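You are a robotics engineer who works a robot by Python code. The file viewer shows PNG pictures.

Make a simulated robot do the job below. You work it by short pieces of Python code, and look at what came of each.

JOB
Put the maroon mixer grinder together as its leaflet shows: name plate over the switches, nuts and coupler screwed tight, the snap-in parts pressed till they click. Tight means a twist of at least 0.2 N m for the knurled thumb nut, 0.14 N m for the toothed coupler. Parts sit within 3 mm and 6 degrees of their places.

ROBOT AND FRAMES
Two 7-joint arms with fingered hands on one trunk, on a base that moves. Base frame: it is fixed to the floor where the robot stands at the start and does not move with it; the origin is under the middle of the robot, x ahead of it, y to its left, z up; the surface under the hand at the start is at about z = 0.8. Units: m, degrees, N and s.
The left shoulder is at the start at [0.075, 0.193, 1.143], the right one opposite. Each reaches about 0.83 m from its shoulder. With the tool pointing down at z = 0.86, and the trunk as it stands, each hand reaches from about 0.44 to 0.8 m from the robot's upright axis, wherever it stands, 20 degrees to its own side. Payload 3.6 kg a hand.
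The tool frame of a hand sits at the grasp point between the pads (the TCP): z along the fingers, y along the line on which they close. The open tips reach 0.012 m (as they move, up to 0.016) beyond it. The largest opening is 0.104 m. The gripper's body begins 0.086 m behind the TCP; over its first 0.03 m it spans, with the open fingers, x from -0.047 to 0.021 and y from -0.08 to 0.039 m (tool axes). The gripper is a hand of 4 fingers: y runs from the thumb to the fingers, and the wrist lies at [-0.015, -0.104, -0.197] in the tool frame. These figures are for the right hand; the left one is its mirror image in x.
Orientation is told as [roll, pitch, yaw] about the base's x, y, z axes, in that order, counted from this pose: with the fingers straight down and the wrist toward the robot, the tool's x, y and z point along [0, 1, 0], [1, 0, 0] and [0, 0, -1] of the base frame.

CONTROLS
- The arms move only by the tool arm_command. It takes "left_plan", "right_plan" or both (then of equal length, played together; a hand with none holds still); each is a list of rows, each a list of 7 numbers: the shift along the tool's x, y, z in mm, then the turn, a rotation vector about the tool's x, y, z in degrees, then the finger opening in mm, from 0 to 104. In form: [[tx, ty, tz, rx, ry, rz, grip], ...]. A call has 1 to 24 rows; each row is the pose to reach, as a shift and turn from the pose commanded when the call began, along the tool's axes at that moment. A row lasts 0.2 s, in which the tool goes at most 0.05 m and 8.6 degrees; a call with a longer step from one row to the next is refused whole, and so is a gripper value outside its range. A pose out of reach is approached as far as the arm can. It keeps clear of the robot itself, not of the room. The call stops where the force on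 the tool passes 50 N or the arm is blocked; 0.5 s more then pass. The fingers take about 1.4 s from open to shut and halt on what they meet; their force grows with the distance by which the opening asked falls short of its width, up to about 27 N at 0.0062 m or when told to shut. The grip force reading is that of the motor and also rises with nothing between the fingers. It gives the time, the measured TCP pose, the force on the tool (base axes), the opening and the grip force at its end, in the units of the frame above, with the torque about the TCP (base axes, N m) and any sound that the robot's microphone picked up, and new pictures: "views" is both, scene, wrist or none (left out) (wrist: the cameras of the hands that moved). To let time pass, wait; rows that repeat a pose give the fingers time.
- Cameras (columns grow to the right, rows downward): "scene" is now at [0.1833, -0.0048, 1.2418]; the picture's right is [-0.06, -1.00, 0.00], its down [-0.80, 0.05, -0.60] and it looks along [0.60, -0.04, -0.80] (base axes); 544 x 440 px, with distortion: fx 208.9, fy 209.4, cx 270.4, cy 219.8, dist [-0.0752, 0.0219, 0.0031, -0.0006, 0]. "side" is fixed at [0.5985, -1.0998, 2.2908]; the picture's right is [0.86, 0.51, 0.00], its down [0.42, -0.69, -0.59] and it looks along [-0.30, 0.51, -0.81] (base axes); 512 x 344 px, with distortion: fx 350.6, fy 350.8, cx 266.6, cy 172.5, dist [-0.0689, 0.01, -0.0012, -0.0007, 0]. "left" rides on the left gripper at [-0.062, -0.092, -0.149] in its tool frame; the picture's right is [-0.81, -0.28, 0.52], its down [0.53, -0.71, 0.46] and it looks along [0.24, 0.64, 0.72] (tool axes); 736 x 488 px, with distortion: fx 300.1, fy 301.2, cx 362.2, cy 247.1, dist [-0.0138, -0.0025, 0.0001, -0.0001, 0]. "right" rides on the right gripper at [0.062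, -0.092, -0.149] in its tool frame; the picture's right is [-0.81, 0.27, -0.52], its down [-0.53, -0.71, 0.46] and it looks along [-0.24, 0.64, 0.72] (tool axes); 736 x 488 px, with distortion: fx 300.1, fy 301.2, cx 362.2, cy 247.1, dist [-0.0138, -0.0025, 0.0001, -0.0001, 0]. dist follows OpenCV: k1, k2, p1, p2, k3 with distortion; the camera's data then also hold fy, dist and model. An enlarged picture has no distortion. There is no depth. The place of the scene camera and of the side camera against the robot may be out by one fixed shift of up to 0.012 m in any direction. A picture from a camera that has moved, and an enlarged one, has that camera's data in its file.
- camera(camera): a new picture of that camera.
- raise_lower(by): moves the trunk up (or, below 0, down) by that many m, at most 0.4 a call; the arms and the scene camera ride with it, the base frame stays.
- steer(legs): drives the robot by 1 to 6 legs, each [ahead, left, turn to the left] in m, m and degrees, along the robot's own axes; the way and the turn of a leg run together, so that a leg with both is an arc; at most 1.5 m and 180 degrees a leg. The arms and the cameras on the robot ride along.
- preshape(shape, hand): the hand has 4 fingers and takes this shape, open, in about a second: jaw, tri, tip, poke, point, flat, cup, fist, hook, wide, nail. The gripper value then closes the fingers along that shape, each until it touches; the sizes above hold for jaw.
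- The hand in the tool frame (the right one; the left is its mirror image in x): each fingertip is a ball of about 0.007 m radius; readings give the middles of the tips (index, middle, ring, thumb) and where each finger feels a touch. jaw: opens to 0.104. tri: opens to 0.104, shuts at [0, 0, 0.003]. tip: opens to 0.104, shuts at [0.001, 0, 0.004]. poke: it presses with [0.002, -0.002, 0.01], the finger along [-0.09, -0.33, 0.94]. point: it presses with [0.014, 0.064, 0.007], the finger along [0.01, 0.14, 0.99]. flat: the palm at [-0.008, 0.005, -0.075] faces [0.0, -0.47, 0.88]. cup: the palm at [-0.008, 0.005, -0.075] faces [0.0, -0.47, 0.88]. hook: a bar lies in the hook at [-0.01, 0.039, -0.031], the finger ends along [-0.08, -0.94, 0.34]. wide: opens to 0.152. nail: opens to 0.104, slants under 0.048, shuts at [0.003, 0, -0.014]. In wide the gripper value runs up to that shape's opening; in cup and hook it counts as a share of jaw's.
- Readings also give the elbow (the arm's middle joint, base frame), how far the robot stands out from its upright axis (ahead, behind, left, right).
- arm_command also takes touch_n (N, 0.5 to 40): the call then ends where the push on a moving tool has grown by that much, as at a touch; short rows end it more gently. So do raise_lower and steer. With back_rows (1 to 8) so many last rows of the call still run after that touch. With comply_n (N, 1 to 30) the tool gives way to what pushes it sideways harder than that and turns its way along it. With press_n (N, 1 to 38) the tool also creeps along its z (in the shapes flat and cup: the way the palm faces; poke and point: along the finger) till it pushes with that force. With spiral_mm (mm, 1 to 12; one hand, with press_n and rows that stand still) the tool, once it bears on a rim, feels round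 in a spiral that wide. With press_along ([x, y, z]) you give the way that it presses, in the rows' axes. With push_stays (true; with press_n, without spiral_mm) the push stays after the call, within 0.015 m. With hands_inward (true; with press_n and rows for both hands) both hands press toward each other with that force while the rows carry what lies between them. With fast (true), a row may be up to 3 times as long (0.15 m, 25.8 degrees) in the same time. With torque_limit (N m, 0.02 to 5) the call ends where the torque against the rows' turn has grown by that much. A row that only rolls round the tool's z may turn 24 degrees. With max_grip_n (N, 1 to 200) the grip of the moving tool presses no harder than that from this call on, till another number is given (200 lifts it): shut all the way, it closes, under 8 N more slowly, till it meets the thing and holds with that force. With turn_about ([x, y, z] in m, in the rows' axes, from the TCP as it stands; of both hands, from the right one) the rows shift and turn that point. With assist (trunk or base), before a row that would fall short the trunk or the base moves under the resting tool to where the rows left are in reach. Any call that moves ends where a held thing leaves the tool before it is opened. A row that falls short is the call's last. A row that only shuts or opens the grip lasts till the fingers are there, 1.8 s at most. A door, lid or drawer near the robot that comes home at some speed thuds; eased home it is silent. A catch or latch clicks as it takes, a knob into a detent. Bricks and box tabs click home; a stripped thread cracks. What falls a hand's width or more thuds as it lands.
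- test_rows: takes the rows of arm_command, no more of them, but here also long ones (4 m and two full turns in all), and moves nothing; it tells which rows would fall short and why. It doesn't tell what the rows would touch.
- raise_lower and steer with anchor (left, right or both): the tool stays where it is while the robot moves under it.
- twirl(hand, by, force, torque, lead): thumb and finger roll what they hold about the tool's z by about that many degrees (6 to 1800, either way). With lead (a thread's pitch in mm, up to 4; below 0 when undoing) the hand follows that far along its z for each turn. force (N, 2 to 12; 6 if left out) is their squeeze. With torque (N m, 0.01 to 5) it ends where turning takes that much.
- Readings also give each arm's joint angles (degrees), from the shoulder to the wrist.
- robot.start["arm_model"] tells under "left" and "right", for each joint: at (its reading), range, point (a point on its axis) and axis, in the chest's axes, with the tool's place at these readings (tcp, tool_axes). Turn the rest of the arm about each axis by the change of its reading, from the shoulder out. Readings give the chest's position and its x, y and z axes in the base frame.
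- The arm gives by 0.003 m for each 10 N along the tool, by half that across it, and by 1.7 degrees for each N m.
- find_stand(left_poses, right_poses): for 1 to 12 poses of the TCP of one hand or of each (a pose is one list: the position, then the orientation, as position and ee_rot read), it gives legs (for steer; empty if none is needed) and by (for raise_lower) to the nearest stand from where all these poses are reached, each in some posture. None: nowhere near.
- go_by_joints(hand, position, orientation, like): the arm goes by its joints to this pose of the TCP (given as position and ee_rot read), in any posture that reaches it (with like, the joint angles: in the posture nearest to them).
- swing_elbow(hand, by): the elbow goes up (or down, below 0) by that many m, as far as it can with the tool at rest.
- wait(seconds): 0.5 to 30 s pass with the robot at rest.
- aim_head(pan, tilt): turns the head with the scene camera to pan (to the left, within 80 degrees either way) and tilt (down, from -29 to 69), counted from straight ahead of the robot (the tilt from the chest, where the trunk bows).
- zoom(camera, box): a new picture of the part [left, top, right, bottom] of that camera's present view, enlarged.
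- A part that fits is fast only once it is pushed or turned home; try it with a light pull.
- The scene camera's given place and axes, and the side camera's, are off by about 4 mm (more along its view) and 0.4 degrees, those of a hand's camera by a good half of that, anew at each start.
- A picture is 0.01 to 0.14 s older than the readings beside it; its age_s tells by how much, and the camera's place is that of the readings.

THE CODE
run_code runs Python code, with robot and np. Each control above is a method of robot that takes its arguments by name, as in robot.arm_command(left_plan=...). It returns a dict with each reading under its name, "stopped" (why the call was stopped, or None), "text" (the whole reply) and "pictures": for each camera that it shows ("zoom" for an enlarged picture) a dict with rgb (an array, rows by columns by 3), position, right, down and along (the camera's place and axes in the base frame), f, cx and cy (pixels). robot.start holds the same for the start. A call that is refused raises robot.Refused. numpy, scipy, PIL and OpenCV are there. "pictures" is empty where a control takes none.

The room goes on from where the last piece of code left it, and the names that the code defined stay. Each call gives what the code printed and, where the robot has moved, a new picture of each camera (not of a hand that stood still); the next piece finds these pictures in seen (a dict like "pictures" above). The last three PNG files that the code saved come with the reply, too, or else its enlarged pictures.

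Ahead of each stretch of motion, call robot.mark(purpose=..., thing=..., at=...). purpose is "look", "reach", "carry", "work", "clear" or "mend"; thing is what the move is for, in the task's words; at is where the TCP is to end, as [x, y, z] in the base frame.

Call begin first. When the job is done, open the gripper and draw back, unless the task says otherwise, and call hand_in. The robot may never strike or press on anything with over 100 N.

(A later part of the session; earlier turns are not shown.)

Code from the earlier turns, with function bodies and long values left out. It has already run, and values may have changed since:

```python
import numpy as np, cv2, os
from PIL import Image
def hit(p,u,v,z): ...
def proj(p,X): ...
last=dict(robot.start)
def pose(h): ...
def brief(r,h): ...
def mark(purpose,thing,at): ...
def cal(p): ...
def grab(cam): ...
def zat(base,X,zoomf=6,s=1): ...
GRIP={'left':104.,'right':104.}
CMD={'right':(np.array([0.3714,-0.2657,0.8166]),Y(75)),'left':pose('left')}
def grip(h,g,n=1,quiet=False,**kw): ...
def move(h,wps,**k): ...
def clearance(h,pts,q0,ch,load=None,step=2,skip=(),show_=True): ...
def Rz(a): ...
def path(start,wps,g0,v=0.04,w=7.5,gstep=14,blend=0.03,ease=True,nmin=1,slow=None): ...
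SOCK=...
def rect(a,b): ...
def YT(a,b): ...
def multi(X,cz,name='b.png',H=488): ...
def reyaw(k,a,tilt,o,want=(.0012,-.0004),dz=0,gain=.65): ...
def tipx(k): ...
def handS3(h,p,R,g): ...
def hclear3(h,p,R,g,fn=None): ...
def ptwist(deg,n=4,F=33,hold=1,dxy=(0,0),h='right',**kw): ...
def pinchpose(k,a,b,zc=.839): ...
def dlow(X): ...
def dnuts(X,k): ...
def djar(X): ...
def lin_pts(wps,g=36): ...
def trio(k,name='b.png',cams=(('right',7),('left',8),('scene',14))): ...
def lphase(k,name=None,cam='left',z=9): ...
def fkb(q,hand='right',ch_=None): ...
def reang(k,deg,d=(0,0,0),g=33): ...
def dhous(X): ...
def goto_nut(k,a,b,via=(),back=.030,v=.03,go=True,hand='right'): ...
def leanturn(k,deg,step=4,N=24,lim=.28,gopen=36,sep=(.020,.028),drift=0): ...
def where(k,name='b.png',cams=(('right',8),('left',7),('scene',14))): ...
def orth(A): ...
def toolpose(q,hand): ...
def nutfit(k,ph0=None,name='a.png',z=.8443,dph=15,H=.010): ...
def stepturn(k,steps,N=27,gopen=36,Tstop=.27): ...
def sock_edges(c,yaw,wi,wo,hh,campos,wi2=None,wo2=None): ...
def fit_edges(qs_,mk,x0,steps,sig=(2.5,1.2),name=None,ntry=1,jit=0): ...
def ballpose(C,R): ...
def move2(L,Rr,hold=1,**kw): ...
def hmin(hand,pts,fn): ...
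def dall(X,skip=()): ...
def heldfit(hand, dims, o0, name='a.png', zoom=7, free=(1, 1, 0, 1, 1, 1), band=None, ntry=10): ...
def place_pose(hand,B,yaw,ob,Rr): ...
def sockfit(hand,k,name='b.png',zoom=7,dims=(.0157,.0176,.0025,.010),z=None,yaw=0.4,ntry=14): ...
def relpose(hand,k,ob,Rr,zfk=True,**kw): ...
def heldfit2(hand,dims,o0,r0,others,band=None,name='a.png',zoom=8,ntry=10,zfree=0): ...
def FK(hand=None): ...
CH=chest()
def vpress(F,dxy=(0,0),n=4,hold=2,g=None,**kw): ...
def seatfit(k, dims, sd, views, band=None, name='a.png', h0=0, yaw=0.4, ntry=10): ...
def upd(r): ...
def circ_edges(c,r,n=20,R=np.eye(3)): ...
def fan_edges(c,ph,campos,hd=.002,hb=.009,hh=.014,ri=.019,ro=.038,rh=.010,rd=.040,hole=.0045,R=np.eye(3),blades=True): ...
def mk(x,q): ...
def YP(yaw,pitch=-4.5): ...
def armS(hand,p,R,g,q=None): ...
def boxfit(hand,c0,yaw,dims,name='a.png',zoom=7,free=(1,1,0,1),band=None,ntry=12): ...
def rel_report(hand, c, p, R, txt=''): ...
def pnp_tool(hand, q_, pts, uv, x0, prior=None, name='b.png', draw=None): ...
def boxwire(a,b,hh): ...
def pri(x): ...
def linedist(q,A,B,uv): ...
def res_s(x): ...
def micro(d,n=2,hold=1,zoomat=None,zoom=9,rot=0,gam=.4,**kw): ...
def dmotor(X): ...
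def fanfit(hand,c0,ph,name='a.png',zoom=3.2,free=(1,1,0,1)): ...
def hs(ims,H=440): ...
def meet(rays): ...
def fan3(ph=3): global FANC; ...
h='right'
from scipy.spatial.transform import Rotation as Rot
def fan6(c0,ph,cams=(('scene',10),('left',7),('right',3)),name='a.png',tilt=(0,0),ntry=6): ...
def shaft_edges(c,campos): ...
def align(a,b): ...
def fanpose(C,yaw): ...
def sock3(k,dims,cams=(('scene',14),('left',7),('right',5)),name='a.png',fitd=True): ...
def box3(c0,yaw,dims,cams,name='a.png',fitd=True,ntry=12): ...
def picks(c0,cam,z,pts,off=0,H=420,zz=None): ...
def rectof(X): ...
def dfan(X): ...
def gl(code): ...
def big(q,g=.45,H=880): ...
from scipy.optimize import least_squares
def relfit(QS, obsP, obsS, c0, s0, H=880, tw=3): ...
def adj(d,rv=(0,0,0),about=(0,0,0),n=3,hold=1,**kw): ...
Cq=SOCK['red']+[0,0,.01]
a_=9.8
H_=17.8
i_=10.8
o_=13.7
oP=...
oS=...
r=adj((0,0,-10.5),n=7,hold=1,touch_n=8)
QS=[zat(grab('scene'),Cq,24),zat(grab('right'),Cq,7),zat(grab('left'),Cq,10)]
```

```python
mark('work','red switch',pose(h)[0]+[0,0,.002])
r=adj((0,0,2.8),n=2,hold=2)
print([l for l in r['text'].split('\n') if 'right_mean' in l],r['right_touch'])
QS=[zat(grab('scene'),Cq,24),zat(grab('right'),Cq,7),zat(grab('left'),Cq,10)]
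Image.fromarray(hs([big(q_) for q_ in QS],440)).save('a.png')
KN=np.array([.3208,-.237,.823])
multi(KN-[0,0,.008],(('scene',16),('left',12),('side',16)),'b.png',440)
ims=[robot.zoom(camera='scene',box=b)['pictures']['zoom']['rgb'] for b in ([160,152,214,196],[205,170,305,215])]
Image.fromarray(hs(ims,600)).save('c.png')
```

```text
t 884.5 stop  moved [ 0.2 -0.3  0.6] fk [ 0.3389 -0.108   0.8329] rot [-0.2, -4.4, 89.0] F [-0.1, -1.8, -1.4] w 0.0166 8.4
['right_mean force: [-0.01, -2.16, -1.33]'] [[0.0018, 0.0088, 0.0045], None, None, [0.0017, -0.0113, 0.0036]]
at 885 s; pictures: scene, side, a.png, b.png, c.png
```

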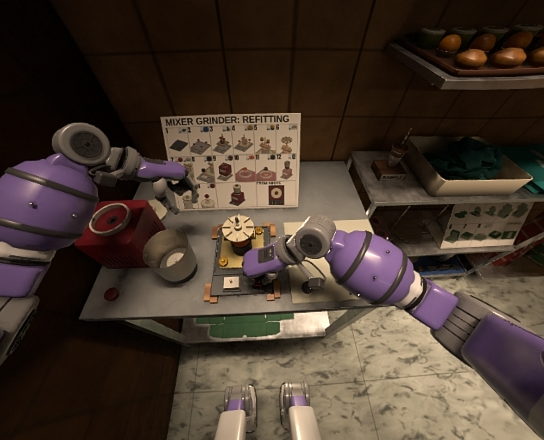

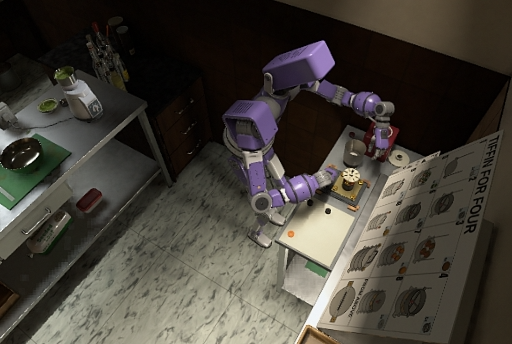

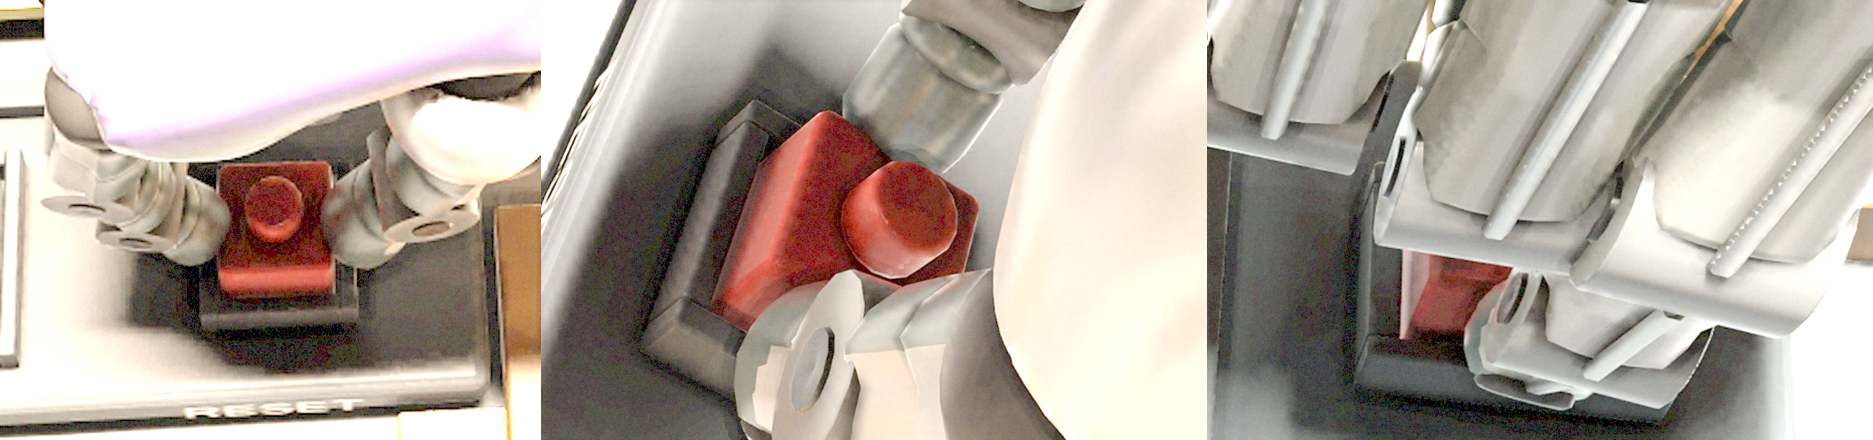

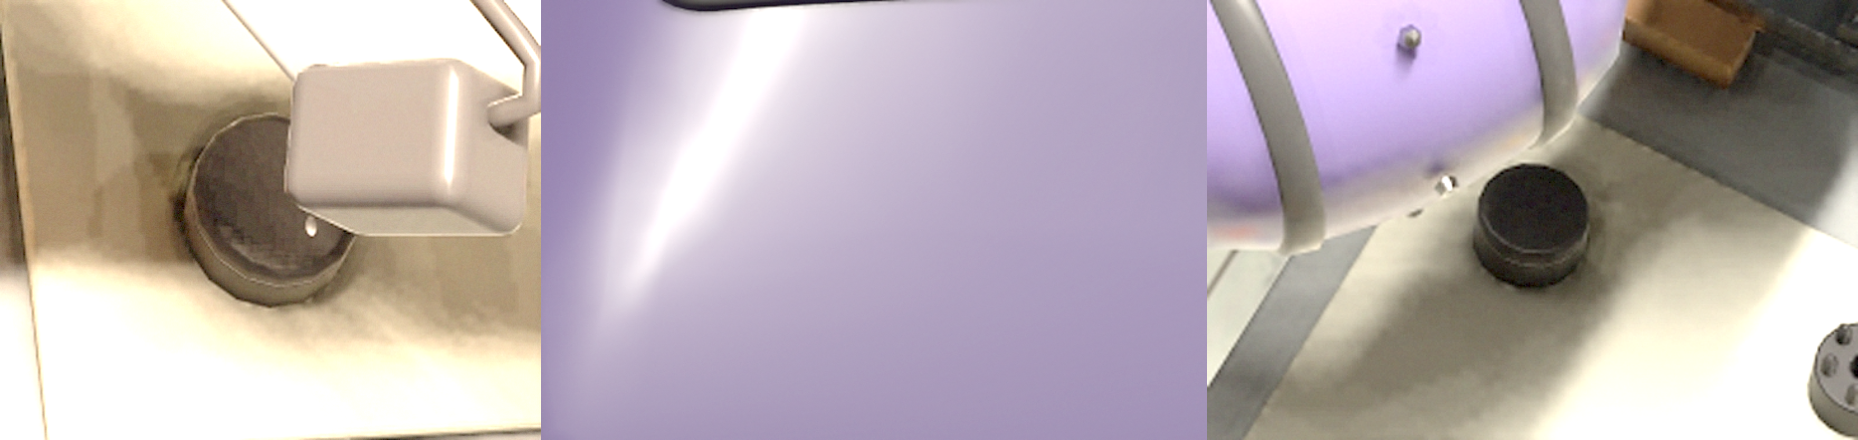

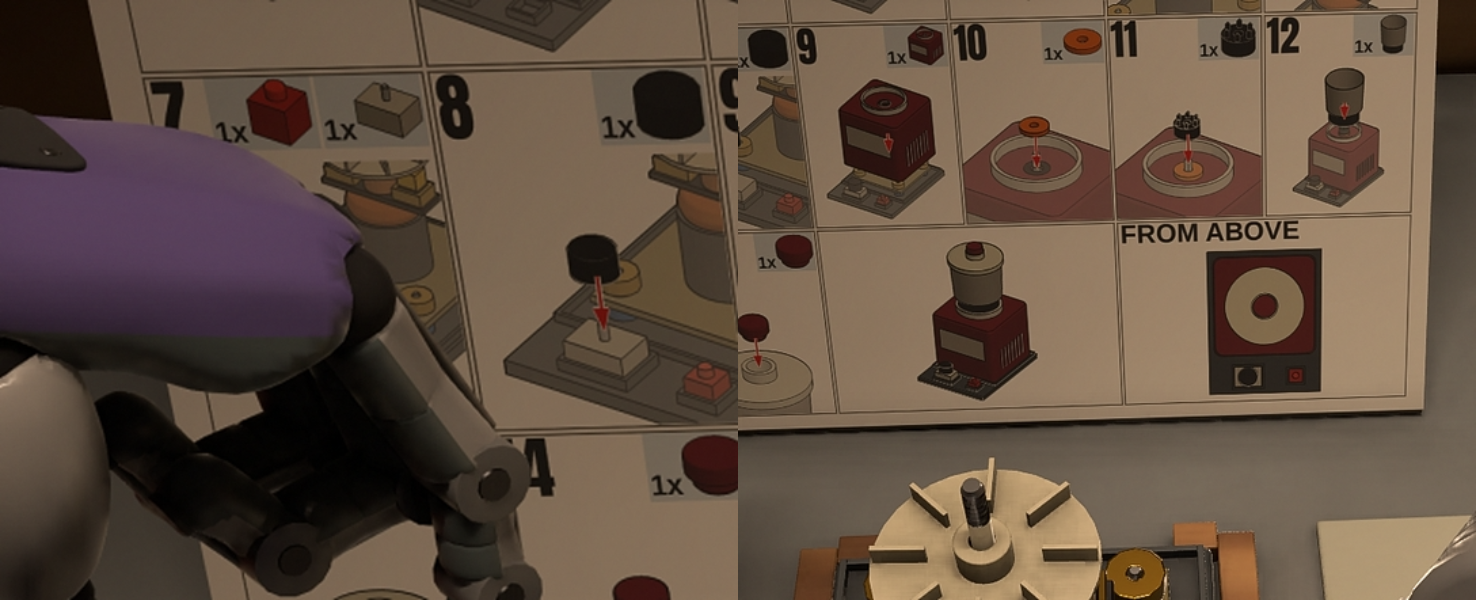

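```python
pa,Ra=.5*FK()+.5*pose(h)[0],pose(h)[1]
mark('clear','red switch',pa+[0,0,.03])
grip(h,30,quiet=True); CMD[h]=(.5*FK()+.5*pose(h)[0],pose(h)[1]); pa=CMD[h][0]
Rk=YP(84,-4.5)
mark('reach','knob',KN-[0,0,.003])
W=[(pa+[0,0,.034],Ra,34),(KN+[0,.01,.04],Rk,46),(KN+[0,0,.016],Rk,46)]
r=move(h,W,v=.03,blend=.015,hold=1)
print(FK())
QS=[zat(grab('scene'),KN-[0,0,.008],20),zat(grab('right'),KN-[0,0,.008],6)]
def cylfit(QS,c0,r,hh,name='a.png',fit=(0,0),H=440):
    rays=[]; ims=[]; out=[]
    for q_ in QS:
        q=cal(q_)
        def mk(x,q):
            c=c0+[x[0]/1000,x[1]/1000,0]; rr=r+x[2]/1000; h2=hh+x[3]/1000; d=np.array(q['position'])-c; a0=np.arctan2(d[1],d[0]); a=a0+np.linspace(-1.45,1.45,13)
            Bm=c+np.column_stack([rr*np.cos(a),rr*np.sin(a),0*a-h2]); n=np.array([-np.sin(a0),np.cos(a0),0])*rr
            return np.vstack([circ_edges(c,rr,24),np.stack([Bm[:-1],Bm[1:]],1),[[c+n,c+n-[0,0,h2]],[c-n,c-n-[0,0,h2]]]])
        x,s,im=fit_edges([q],mk,[0,0,0,0],[1,1,.3*fit[0],.6*fit[1]],sig=(6,3,1.5),ntry=10,jit=1.5); ims+=im
        c=c0+[x[0]/1000,x[1]/1000,0]; print(q['cam'],np.round(c,4),np.round(x[2:],1),round(s,2)); rays.append((q['position'],c))
        if q['cam']==h: out=rel_report(h,c,*toolpose(q_,h))
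    Image.fromarray(hs(ims,H)).save(name)
    if len(rays)>1: print('meet',np.round(meet(rays),4))
    return out,rays
e,_=cylfit(QS,KN,.0148,.016,fit=(1,1))
multi(SOCK['speed']+[0,-.03,.005],(('scene',9),('left',4)),'c.png',440)
```

```text
t=888.0 stop=None pos=[0.3235, -0.2377, 0.8375] rot=[-0.4, -4.6, 84.4] F=[0.0, -0.1, -0.1] T=[-0.03, 0.04, 0.01] w=0.0448 g=0.1
   q=[30.4, 53.0, -42.0, 115.4, 77.1, -55.2, -50.1] elbow=[0.109, -0.5455, 1.0674]
   > right joints allow a turn about the tool's z of: [120.0, -220.0]
   meas-cmd [ 2.7 -0.7 -1.5]
[ 0.3246 -0.238   0.8368]
scene [ 0.3211 -0.2381  0.823 ] [-0.3  4.8] 1.85
right [ 0.3205 -0.2381  0.823 ] [-0.5  0.4] 2.19
thing - pinch point (base, mm) [ -1.7   0.2 -10.6] in tool [ 1.8 -0.8 10.5]  z [0.8373 0.8375 0.8368]
meet [ 0.3208 -0.2381  0.823 ]
at 888 s; pictures: scene, right, side, a.png, c.png
```

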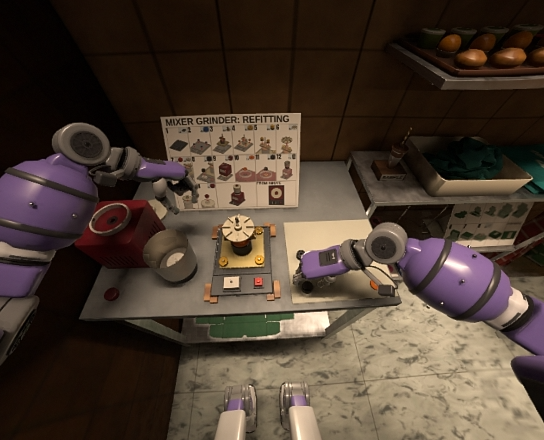

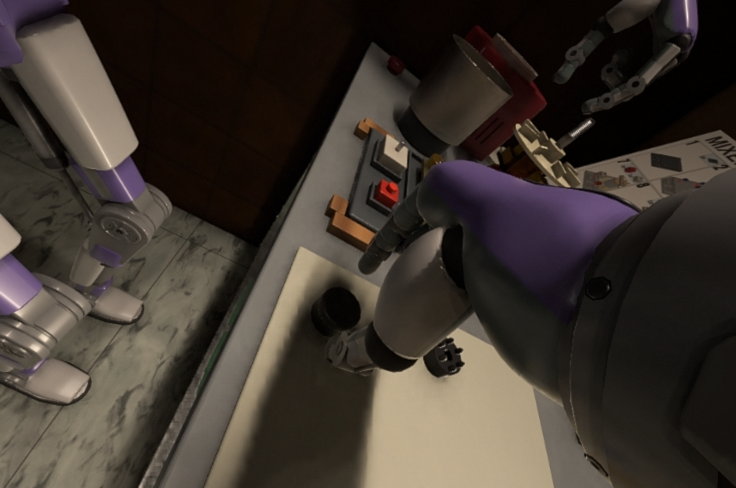

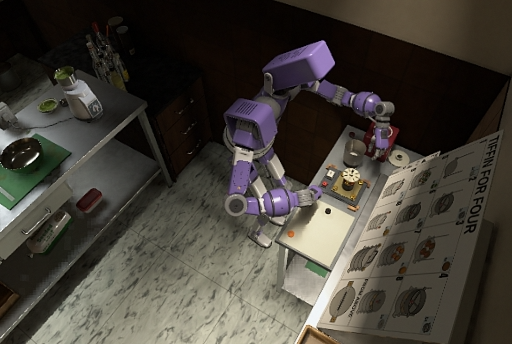

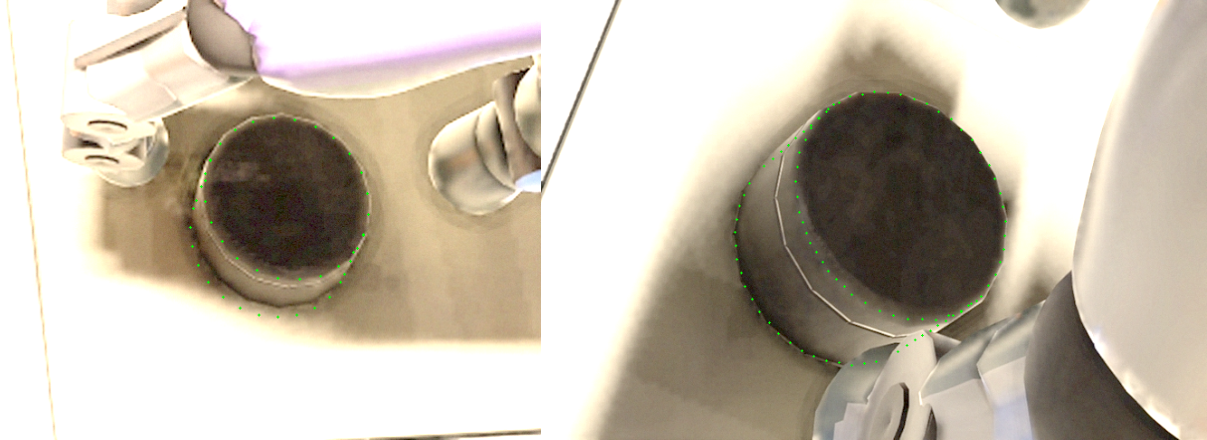

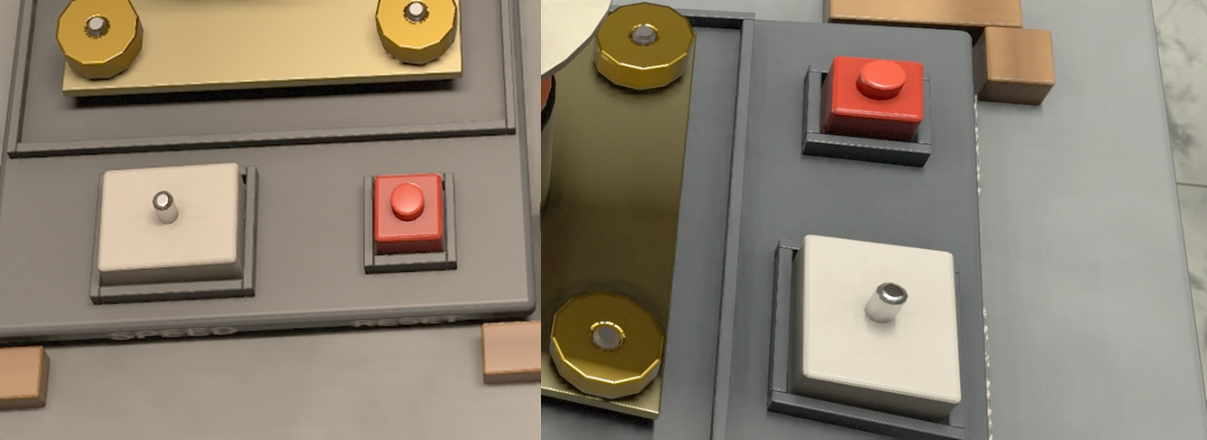

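```python
S0=np.array([.3375,-.0388,.8495])
QSH=[zat(grab('scene'),S0,20),zat(grab('left'),S0,14)]
Image.fromarray(hs([big(q_,.9) for q_ in QSH],660)).save('c.png')
CMD[h]=(.5*FK()+.5*pose(h)[0],pose(h)[1])
r=adj((-1.7,.2,-16.6),n=3,hold=1)
QS=[zat(grab('right'),KN-[0,0,.008],6)]
e,_=cylfit(QS,np.array([.3208,-.238,.823]),.0145,.0164)
if abs((pose(h)[1].T@e)[0])<.0013 and .004<e[2]<.008:
    r=grip(h,0,max_grip_n=8)
    multi(KN,(('scene',14),('left',10),('right',6)),'b.png',420)
```

```text
t 889.0 stop  moved [ -3.8   0.8 -15.2] fk [ 0.3208 -0.2372  0.8216] rot [-0.4, -4.5, 84.4] F [0.0, -0.2, -0.9] w 0.0449 0.0
right [ 0.3218 -0.2371  0.823 ] [0. 0.] 2.05
thing - pinch point (base, mm) [ 2.7 -0.3  4.2] in tool [-2.8  0.4 -4.2]  z [0.823  0.8229 0.8216]
at 889 s; pictures: scene, right, side, c.png, a.png
```

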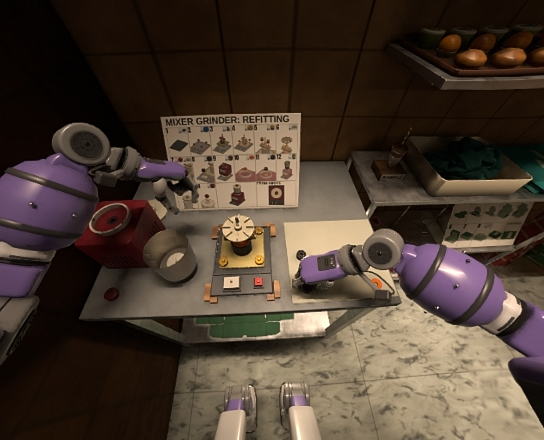

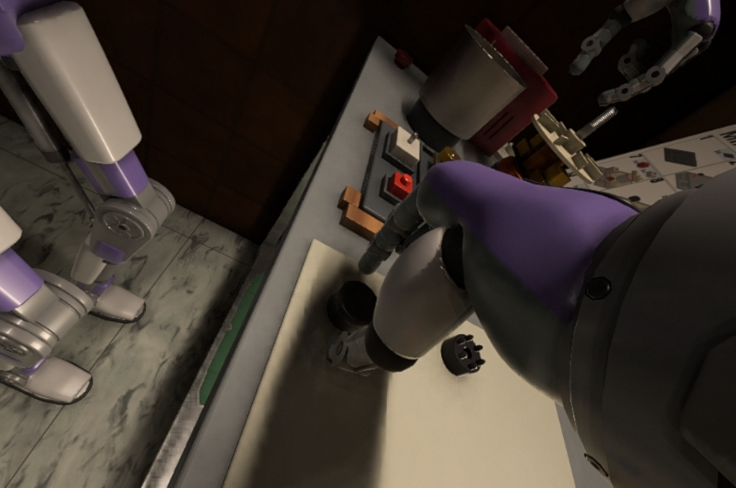

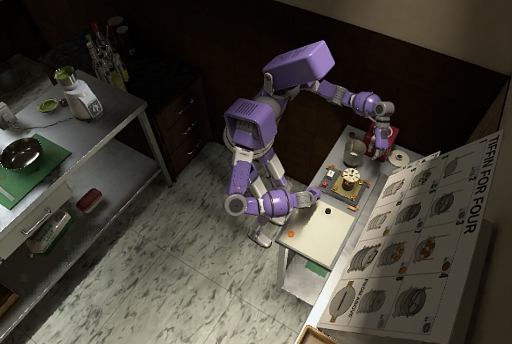

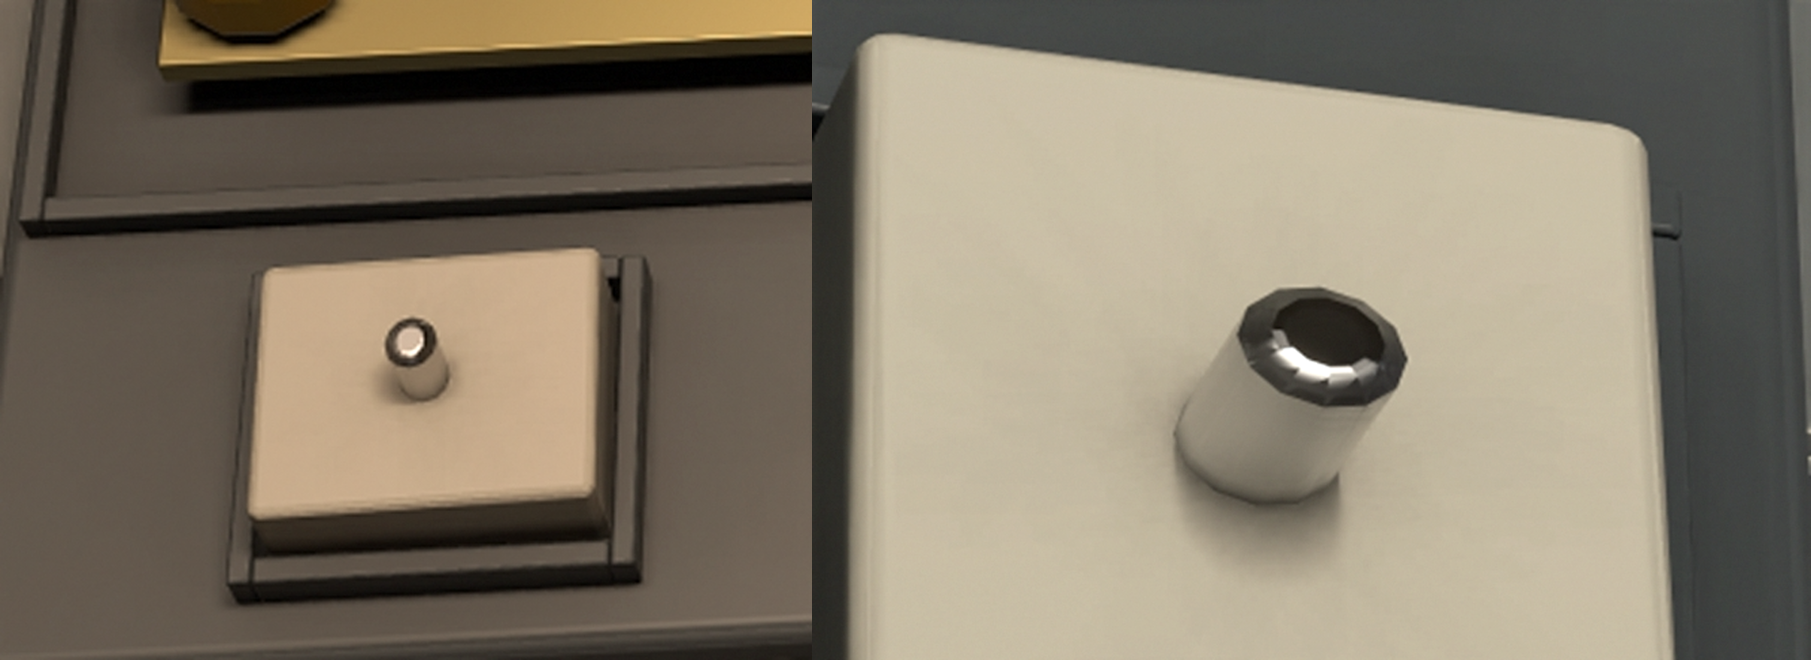

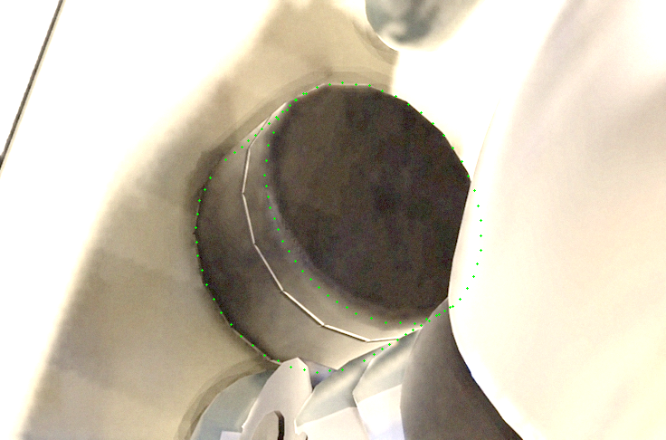

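```python
r=adj((1.4,-.1,-1.2),n=2,hold=1)
QS=[zat(grab('right'),KN-[0,0,.008],6)]
e,_=cylfit(QS,np.array([.3212,-.2378,.823]),.0145,.0164)
if abs((pose(h)[1].T@e)[0])<.0013 and .004<e[2]<.008:
    r=grip(h,0,max_grip_n=8)
    multi(KN,(('scene',14),('left',10),('right',6)),'b.png',420)
rs_=[]
for q_,(u,v) in zip(QSH,((410,338),(1326-812,331))):
    q=cal(q_); s_=q['rgb'].shape[0]/660; rs_.append((q['position'],hit(q,(u+.5)*s_-.5,(v+.5)*s_-.5,.8495))); print(rs_[-1][1])
SPS=meet(rs_); print(SPS)
```

```text
t 889.7 stop  moved [0.5 0.4 0.2] fk [ 0.3213 -0.2368  0.8218] rot [-0.3, -4.5, 84.4] F [0.4, 0.9, -0.2] w 0.0449 0.0
right [ 0.3215 -0.2368  0.823 ] [0. 0.] 2.07
thing - pinch point (base, mm) [2.  0.1 3.9] in tool [-2.   0.6 -3.8]  z [0.8241 0.8229 0.8218]
[ 0.3372 -0.0401  0.8495]
[ 0.3369 -0.0385  0.8495]
[ 0.3371 -0.0395  0.8484]
at 890 s; pictures: scene, side, a.png
```

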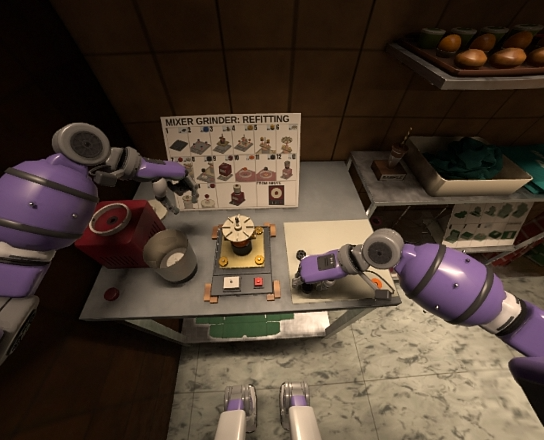

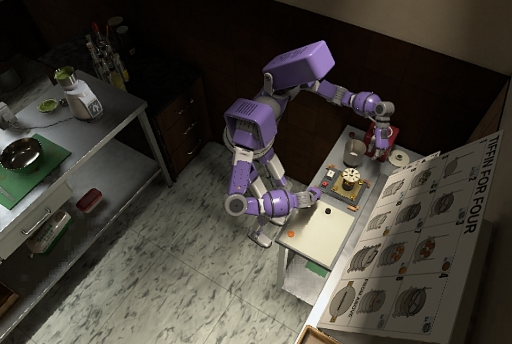

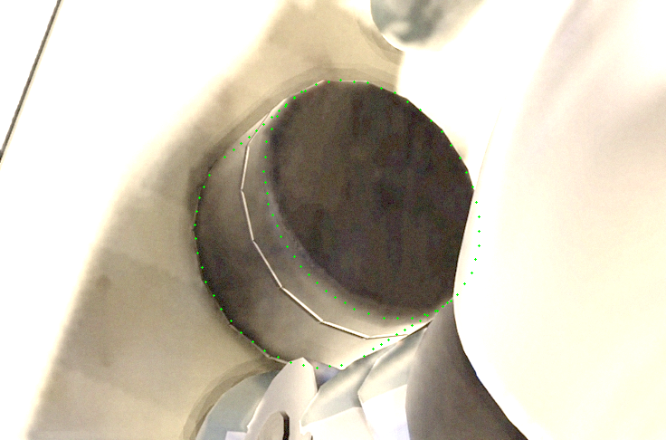

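```python
p,R=pose(h); d=R.T@np.array([1.0,0,-2.0])
r=upd(robot.arm_command(right_plan=[[*(d/2),0,0,0,42],[*d,0,0,0,38],[*d,0,0,0,0]],max_grip_n=8)); GRIP[h]=0; CMD[h]=(.5*FK()+.5*pose(h)[0],pose(h)[1])
brief(r,h); print(FK(),r['right_fingertips'])
multi(KN,(('scene',14),('left',10),('right',6)),'b.png',420)
```

```text
t=891.5 stop=None pos=[0.3221, -0.2377, 0.8191] rot=[-0.3, -4.6, 84.4] F=[0.4, -0.2, -0.5] T=[0.02, -0.01, 0.02] w=0.03 g=8.2
   q=[29.3, 51.9, -42.9, 112.9, 76.5, -53.6, -52.6] elbow=[0.1069, -0.5433, 1.0621]
   > right_touch: [[0.001, 0.0154, 0.0025], -, -, [-0.0008, -0.0138, 0.0014]]
   > right joints allow a turn about the tool's z of: [110.0, -220.0]
[ 0.3227 -0.2383  0.8183] [[0.0003, 0.0196, 0.0032], [-0.0093, -0.0036, -0.0528], [-0.0254, -0.007, -0.0612], [0.0006, -0.0199, 0.0016]]
at 892 s; pictures: scene, right, side, b.png
```

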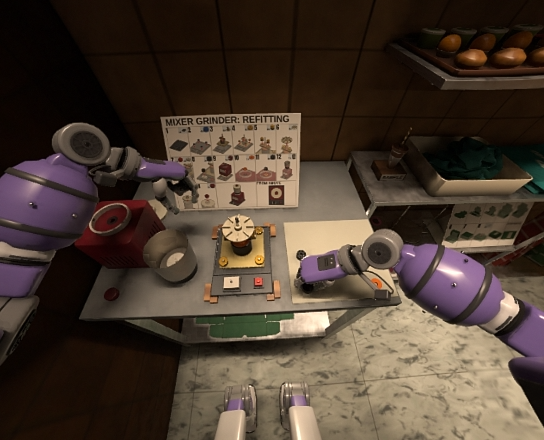

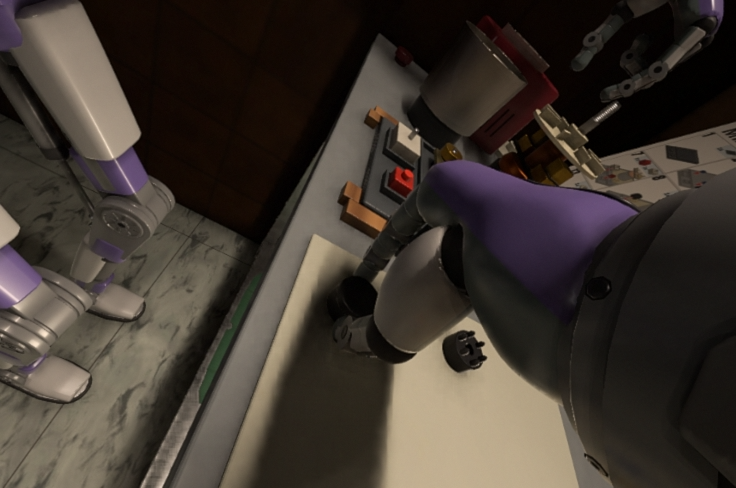

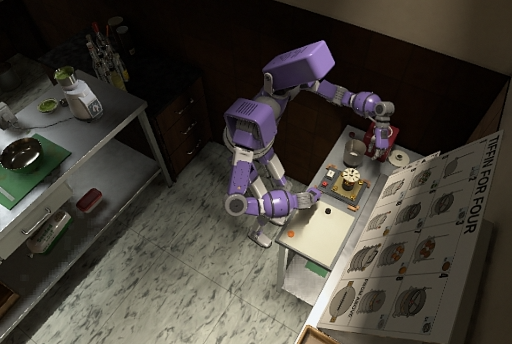

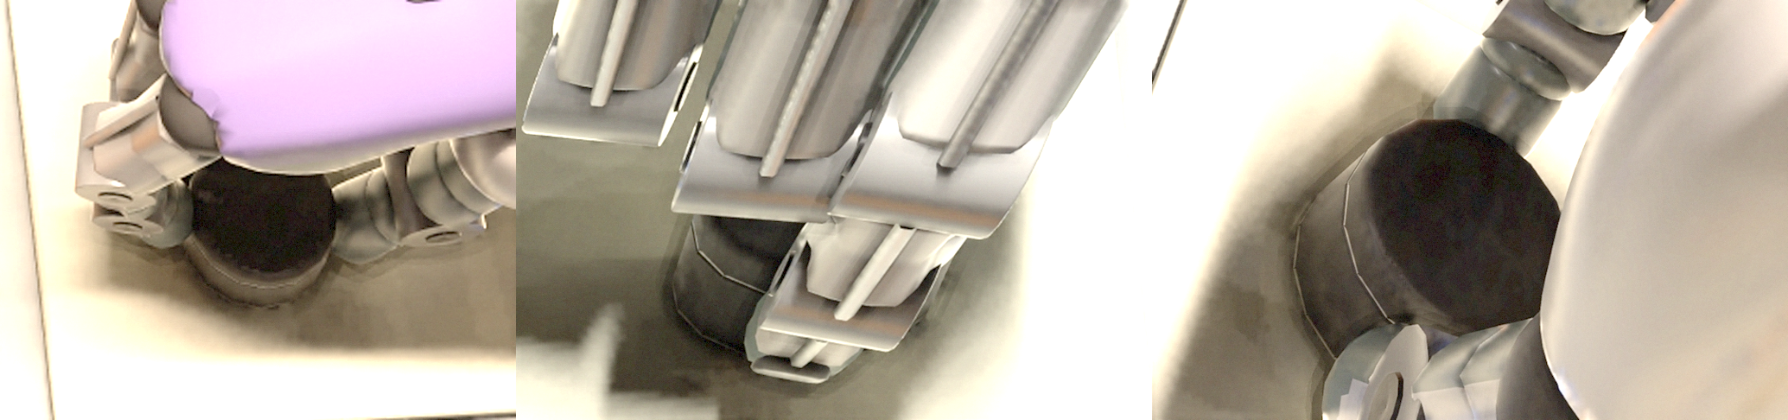

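```python
Rk=YP(90,-4.5); hov=np.array([.3373,-.0392,.8657])-Rk@np.array([0,0.0005,.012])*[1,1,0]
pa,Ra=CMD[h]
W=[(pa+[0,0,.045],Ra,0),(np.array([.333,-.15,.876]),Rk,0),(hov+[0,-.006,.010],Rk,0),(hov,Rk,0)]
pts=path(CMD[h],W,0,v=.03,blend=.02); o=clearance(h,pts,np.array(last['right_joint angles']),CH,show_=False)
mark('carry','knob',[.3373,-.039,.85])
r=move(h,W,v=.03,blend=.02,hold=1); print(FK())
Cq=np.array([.3373,-.039,.85])
QS=[zat(grab('scene'),Cq,20),zat(grab('right'),Cq,5),zat(grab('left'),Cq,7)]
for q_,n_ in zip(QS,('a.png','b.png','c.png')): Image.fromarray(big(q_)).save(n_)
```

```text
min: wall/pip@9 360, back/wrist@9 471, leaf/ringf@9 254, housing/pip@9 198, jar/pip@9 58, table/pip@0 57, motor/ringf@6 48, fan/mcp@7 23, trunk/@9 153 | margin 24 err 0.0
t=893.9 stop=None pos=[0.3373, -0.0391, 0.8662] rot=[-0.1, -4.1, 89.9] F=[-0.1, -0.1, 0.7] T=[-0.02, -0.01, -0.01] w=0.0298 g=8.3
   q=[46.2, 21.4, -56.4, 108.1, 56.0, -68.0, -29.8] elbow=[0.2007, -0.4011, 1.0093]
   > right_touch: [[0.0009, 0.0152, 0.0033], -, -, [-0.0005, -0.0138, 0.0011]]
   > right joints allow a turn about the tool's z of: [80.0, -180.0]
   meas-cmd [0.  1.5 0.5]
[ 0.3378 -0.0392  0.8646]
at 894 s; pictures: scene, right, side, a.png, b.png, c.png
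```

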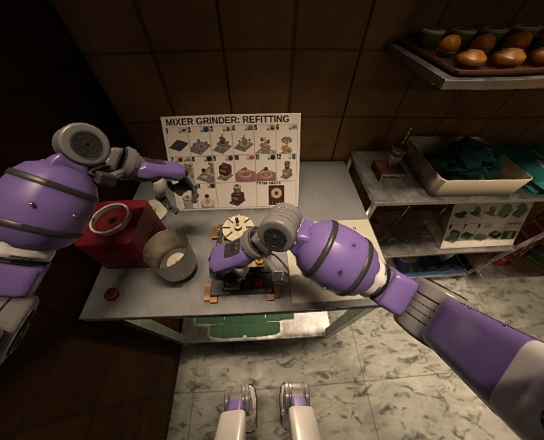

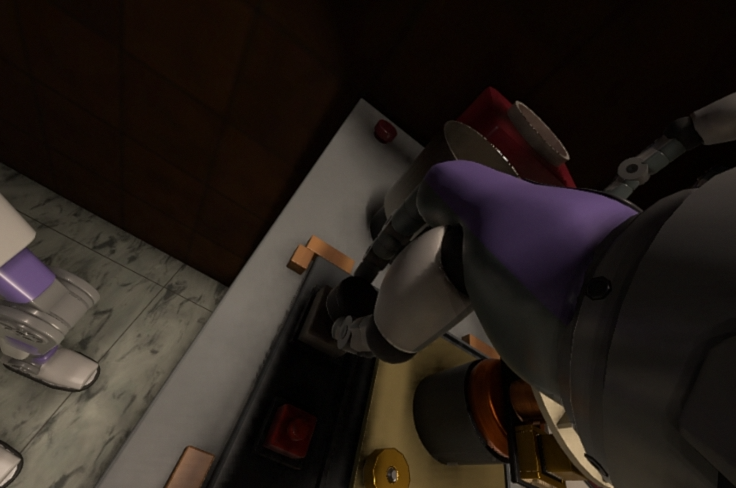

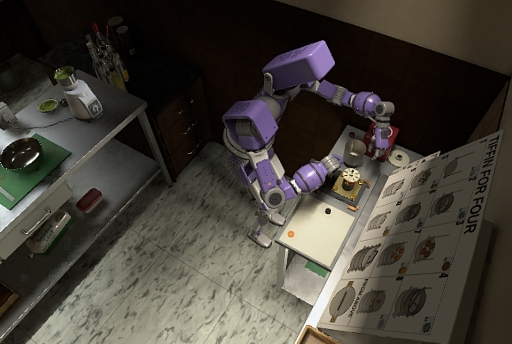

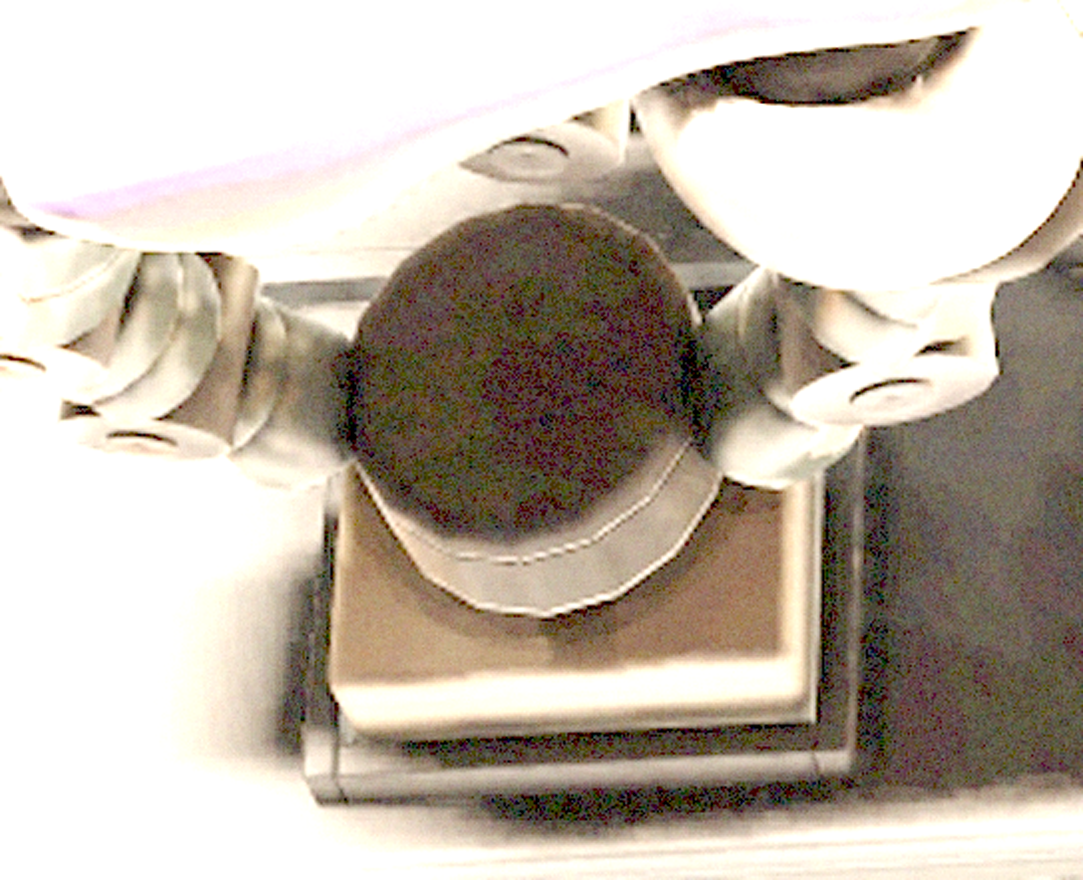

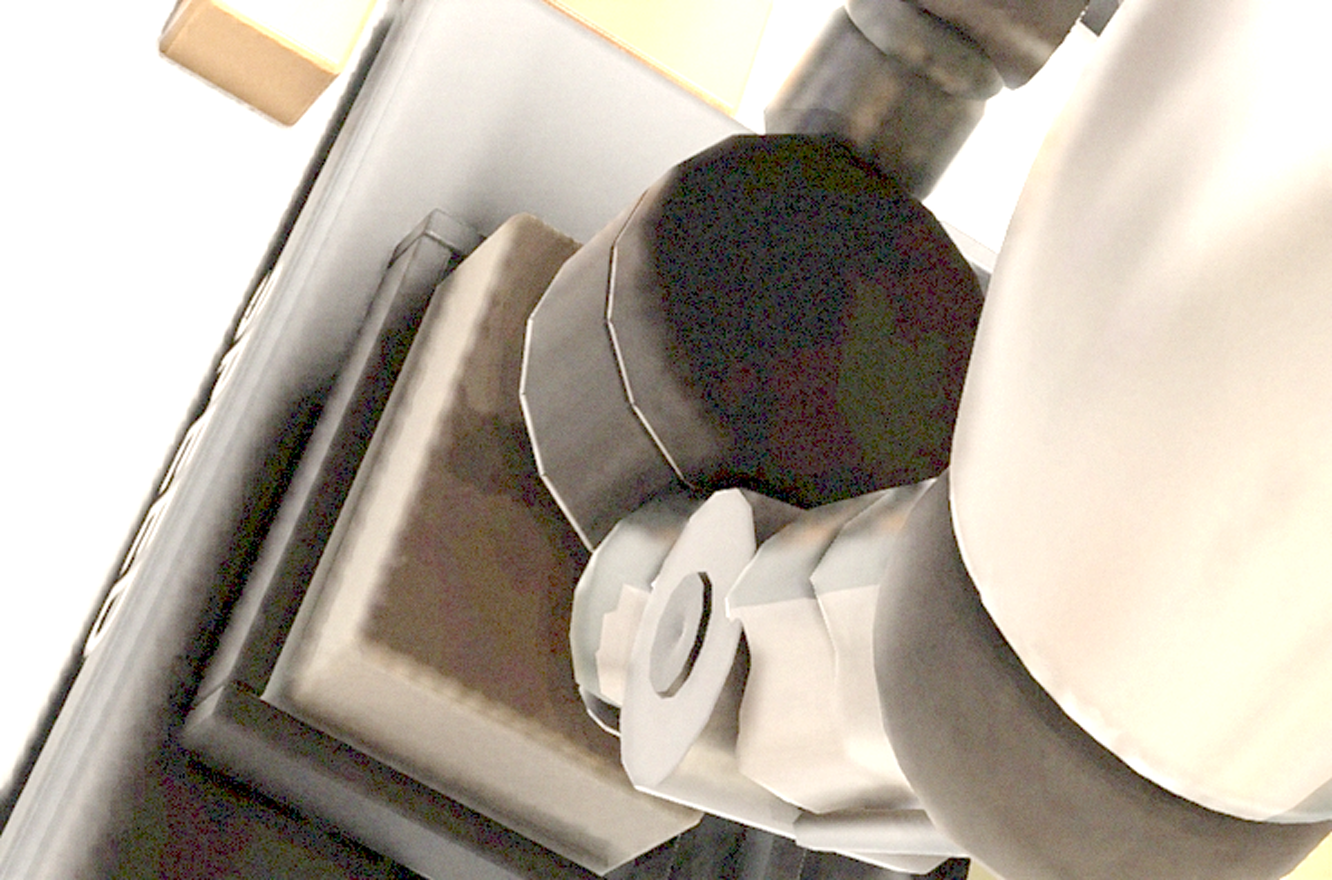

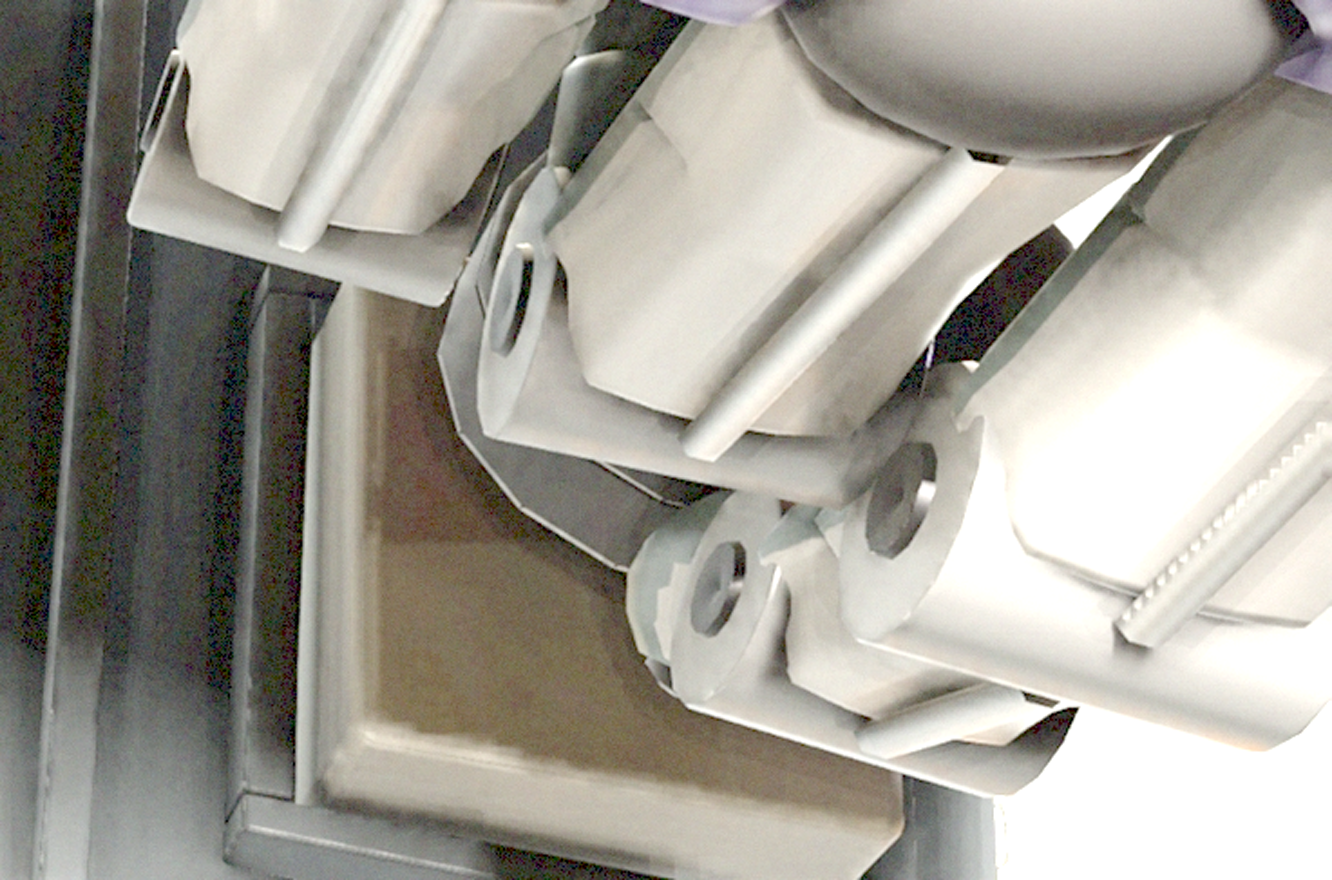

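```python
def relcyl(QS,obsC,obsS,c0,s0,H=880,tw=3,R_=None,freeh=()):
    # obsC[i]: list of (z mm, r mm, [px..]) rim points; obsS[i]: (seat point mm, px)
    qs=[cal(q) for q in QS]; nq=len(qs)
    def res(x):
        Rr=Rot.from_rotvec(np.radians([x[3],x[4],0])).as_matrix(); c=c0+x[:3]/1000; out=[]
        for i,q in enumerate(qs):
            s=H/q['rgb'].shape[0]; o=x[7+2*i:9+2*i]; mmpx=np.linalg.norm(c-q['position'])/q['f']/s*1000
            for z,rr,pxs in obsC[i]:
                a=np.linspace(0,2*np.pi,181); rr=rr+x[5]; zz=z+(x[7+2*nq+freeh.index(z)] if z in freeh else 0)
                C=((proj(q,c+np.column_stack([rr*np.cos(a),rr*np.sin(a),0*a+zz])@Rr.T/1000)+.5)*s-.5)*mmpx+o
                for px in pxs:
                    v=np.array(px)*mmpx; j=np.argmin(np.linalg.norm(C[:-1]-v,axis=1)); t=C[j+1]-C[j-1 if j else -2]; t/=np.linalg.norm(t); out.append(t[0]*(v-C[j])[1]-t[1]*(v-C[j])[0])
            for X,px in obsS[i]: out+=list(((proj(q,s0+Rz(x[6])@np.array(X)/1000)[0]+.5)*s-.5-px)*mmpx+o)
            out+=list(o*.03)
        out+=list(x[3:5]*.02*tw/3)+[x[6]*.1,x[5]*.3]+list(x[7+2*nq:]*.1)
        return out
    s=least_squares(res,np.zeros(7+2*nq+len(freeh)),diff_step=None,x_scale=1.0); x=s.x
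    print('part - seat (mm)',np.round((c0-s0)*1000+x[:3],2),'tilt',np.round(x[3:5],1),'dr',round(x[5],2),'seat yaw',round(x[6],1),'cam off/dh',np.round(x[7:],1),'rms',round(np.sqrt(np.mean(s.fun**2)),2))
    return (c0-s0)*1000+x[:3],x[3:5]
oC=[[(15.5,14.7,[(359,322),(396,270),(455,225),(523,205),(590,206),(646,238)]),(12,14.7,[(445,556),(513,562),(583,541),(643,502),(688,445)]),(0,14.7,[(420,572),(475,606),(545,616),(614,598),(673,556),(718,490)])],
    [(15.5,14.7,[(673,167),(742,135),(828,135),(967,263)]),(12,14.7,[(645,190),(615,242),(608,320),(633,405),(683,482)]),(0,14.7,[(567,261),(529,319),(521,394),(541,474),(593,551)])],
    [(0,14.7,[(440,358),(459,431),(521,508),(624,571)]),(12,14.7,[(598,463),(680,503)])]]
oS=[[((-18.7,23.6,0),(305,772)),((-18.7,-23.6,0),(855,748)),((-15.8,-20.8,0),(816,720))],
    [((-18.7,23.6,0),(437,208)),((-15.8,-20.8,0),(262,698)),((-18.7,-23.6,0),(218,714))],
    [((15.8,20.8,0),(295,803)),((15.8,-20.8,0),(317,296)),((18.7,-23.6,0),(270,266))]]
d_,r_=relcyl(QS,oC,oS,SOCK['speed']+[0,0,.030],SOCK['speed'],freeh=(15.5,12))
```

```text
part - seat (mm) [-1.62 -1.53 30.44] tilt [-2.   0.8] dr 0.19 seat yaw 0.3 cam off/dh [ 0.8 -0.4  2.8 -1.   1.   0.4 -0.1  0.3] rms 0.17
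at 894 s; pictures: none, as the robot has not moved
```

```python
r=adj((1.4,1.3,-4.0),(1.5,-.5,0),(0,0,.012))
QS=[zat(grab('scene'),Cq,20),zat(grab('right'),Cq,5),zat(grab('left'),Cq,7)]
for q_,n_ in zip(QS,('a.png','b.png','c.png')): Image.fromarray(big(q_)).save(n_)
```

```text
t 894.9 stop  moved [ 1.4  0.3 -3.3] fk [ 0.3392 -0.039   0.8612] rot [-0.5, -5.9, 89.8] F [0.1, -0.3, -0.6] w 0.0298 7.7
at 895 s; pictures: scene, side, a.png, b.png, c.png
```

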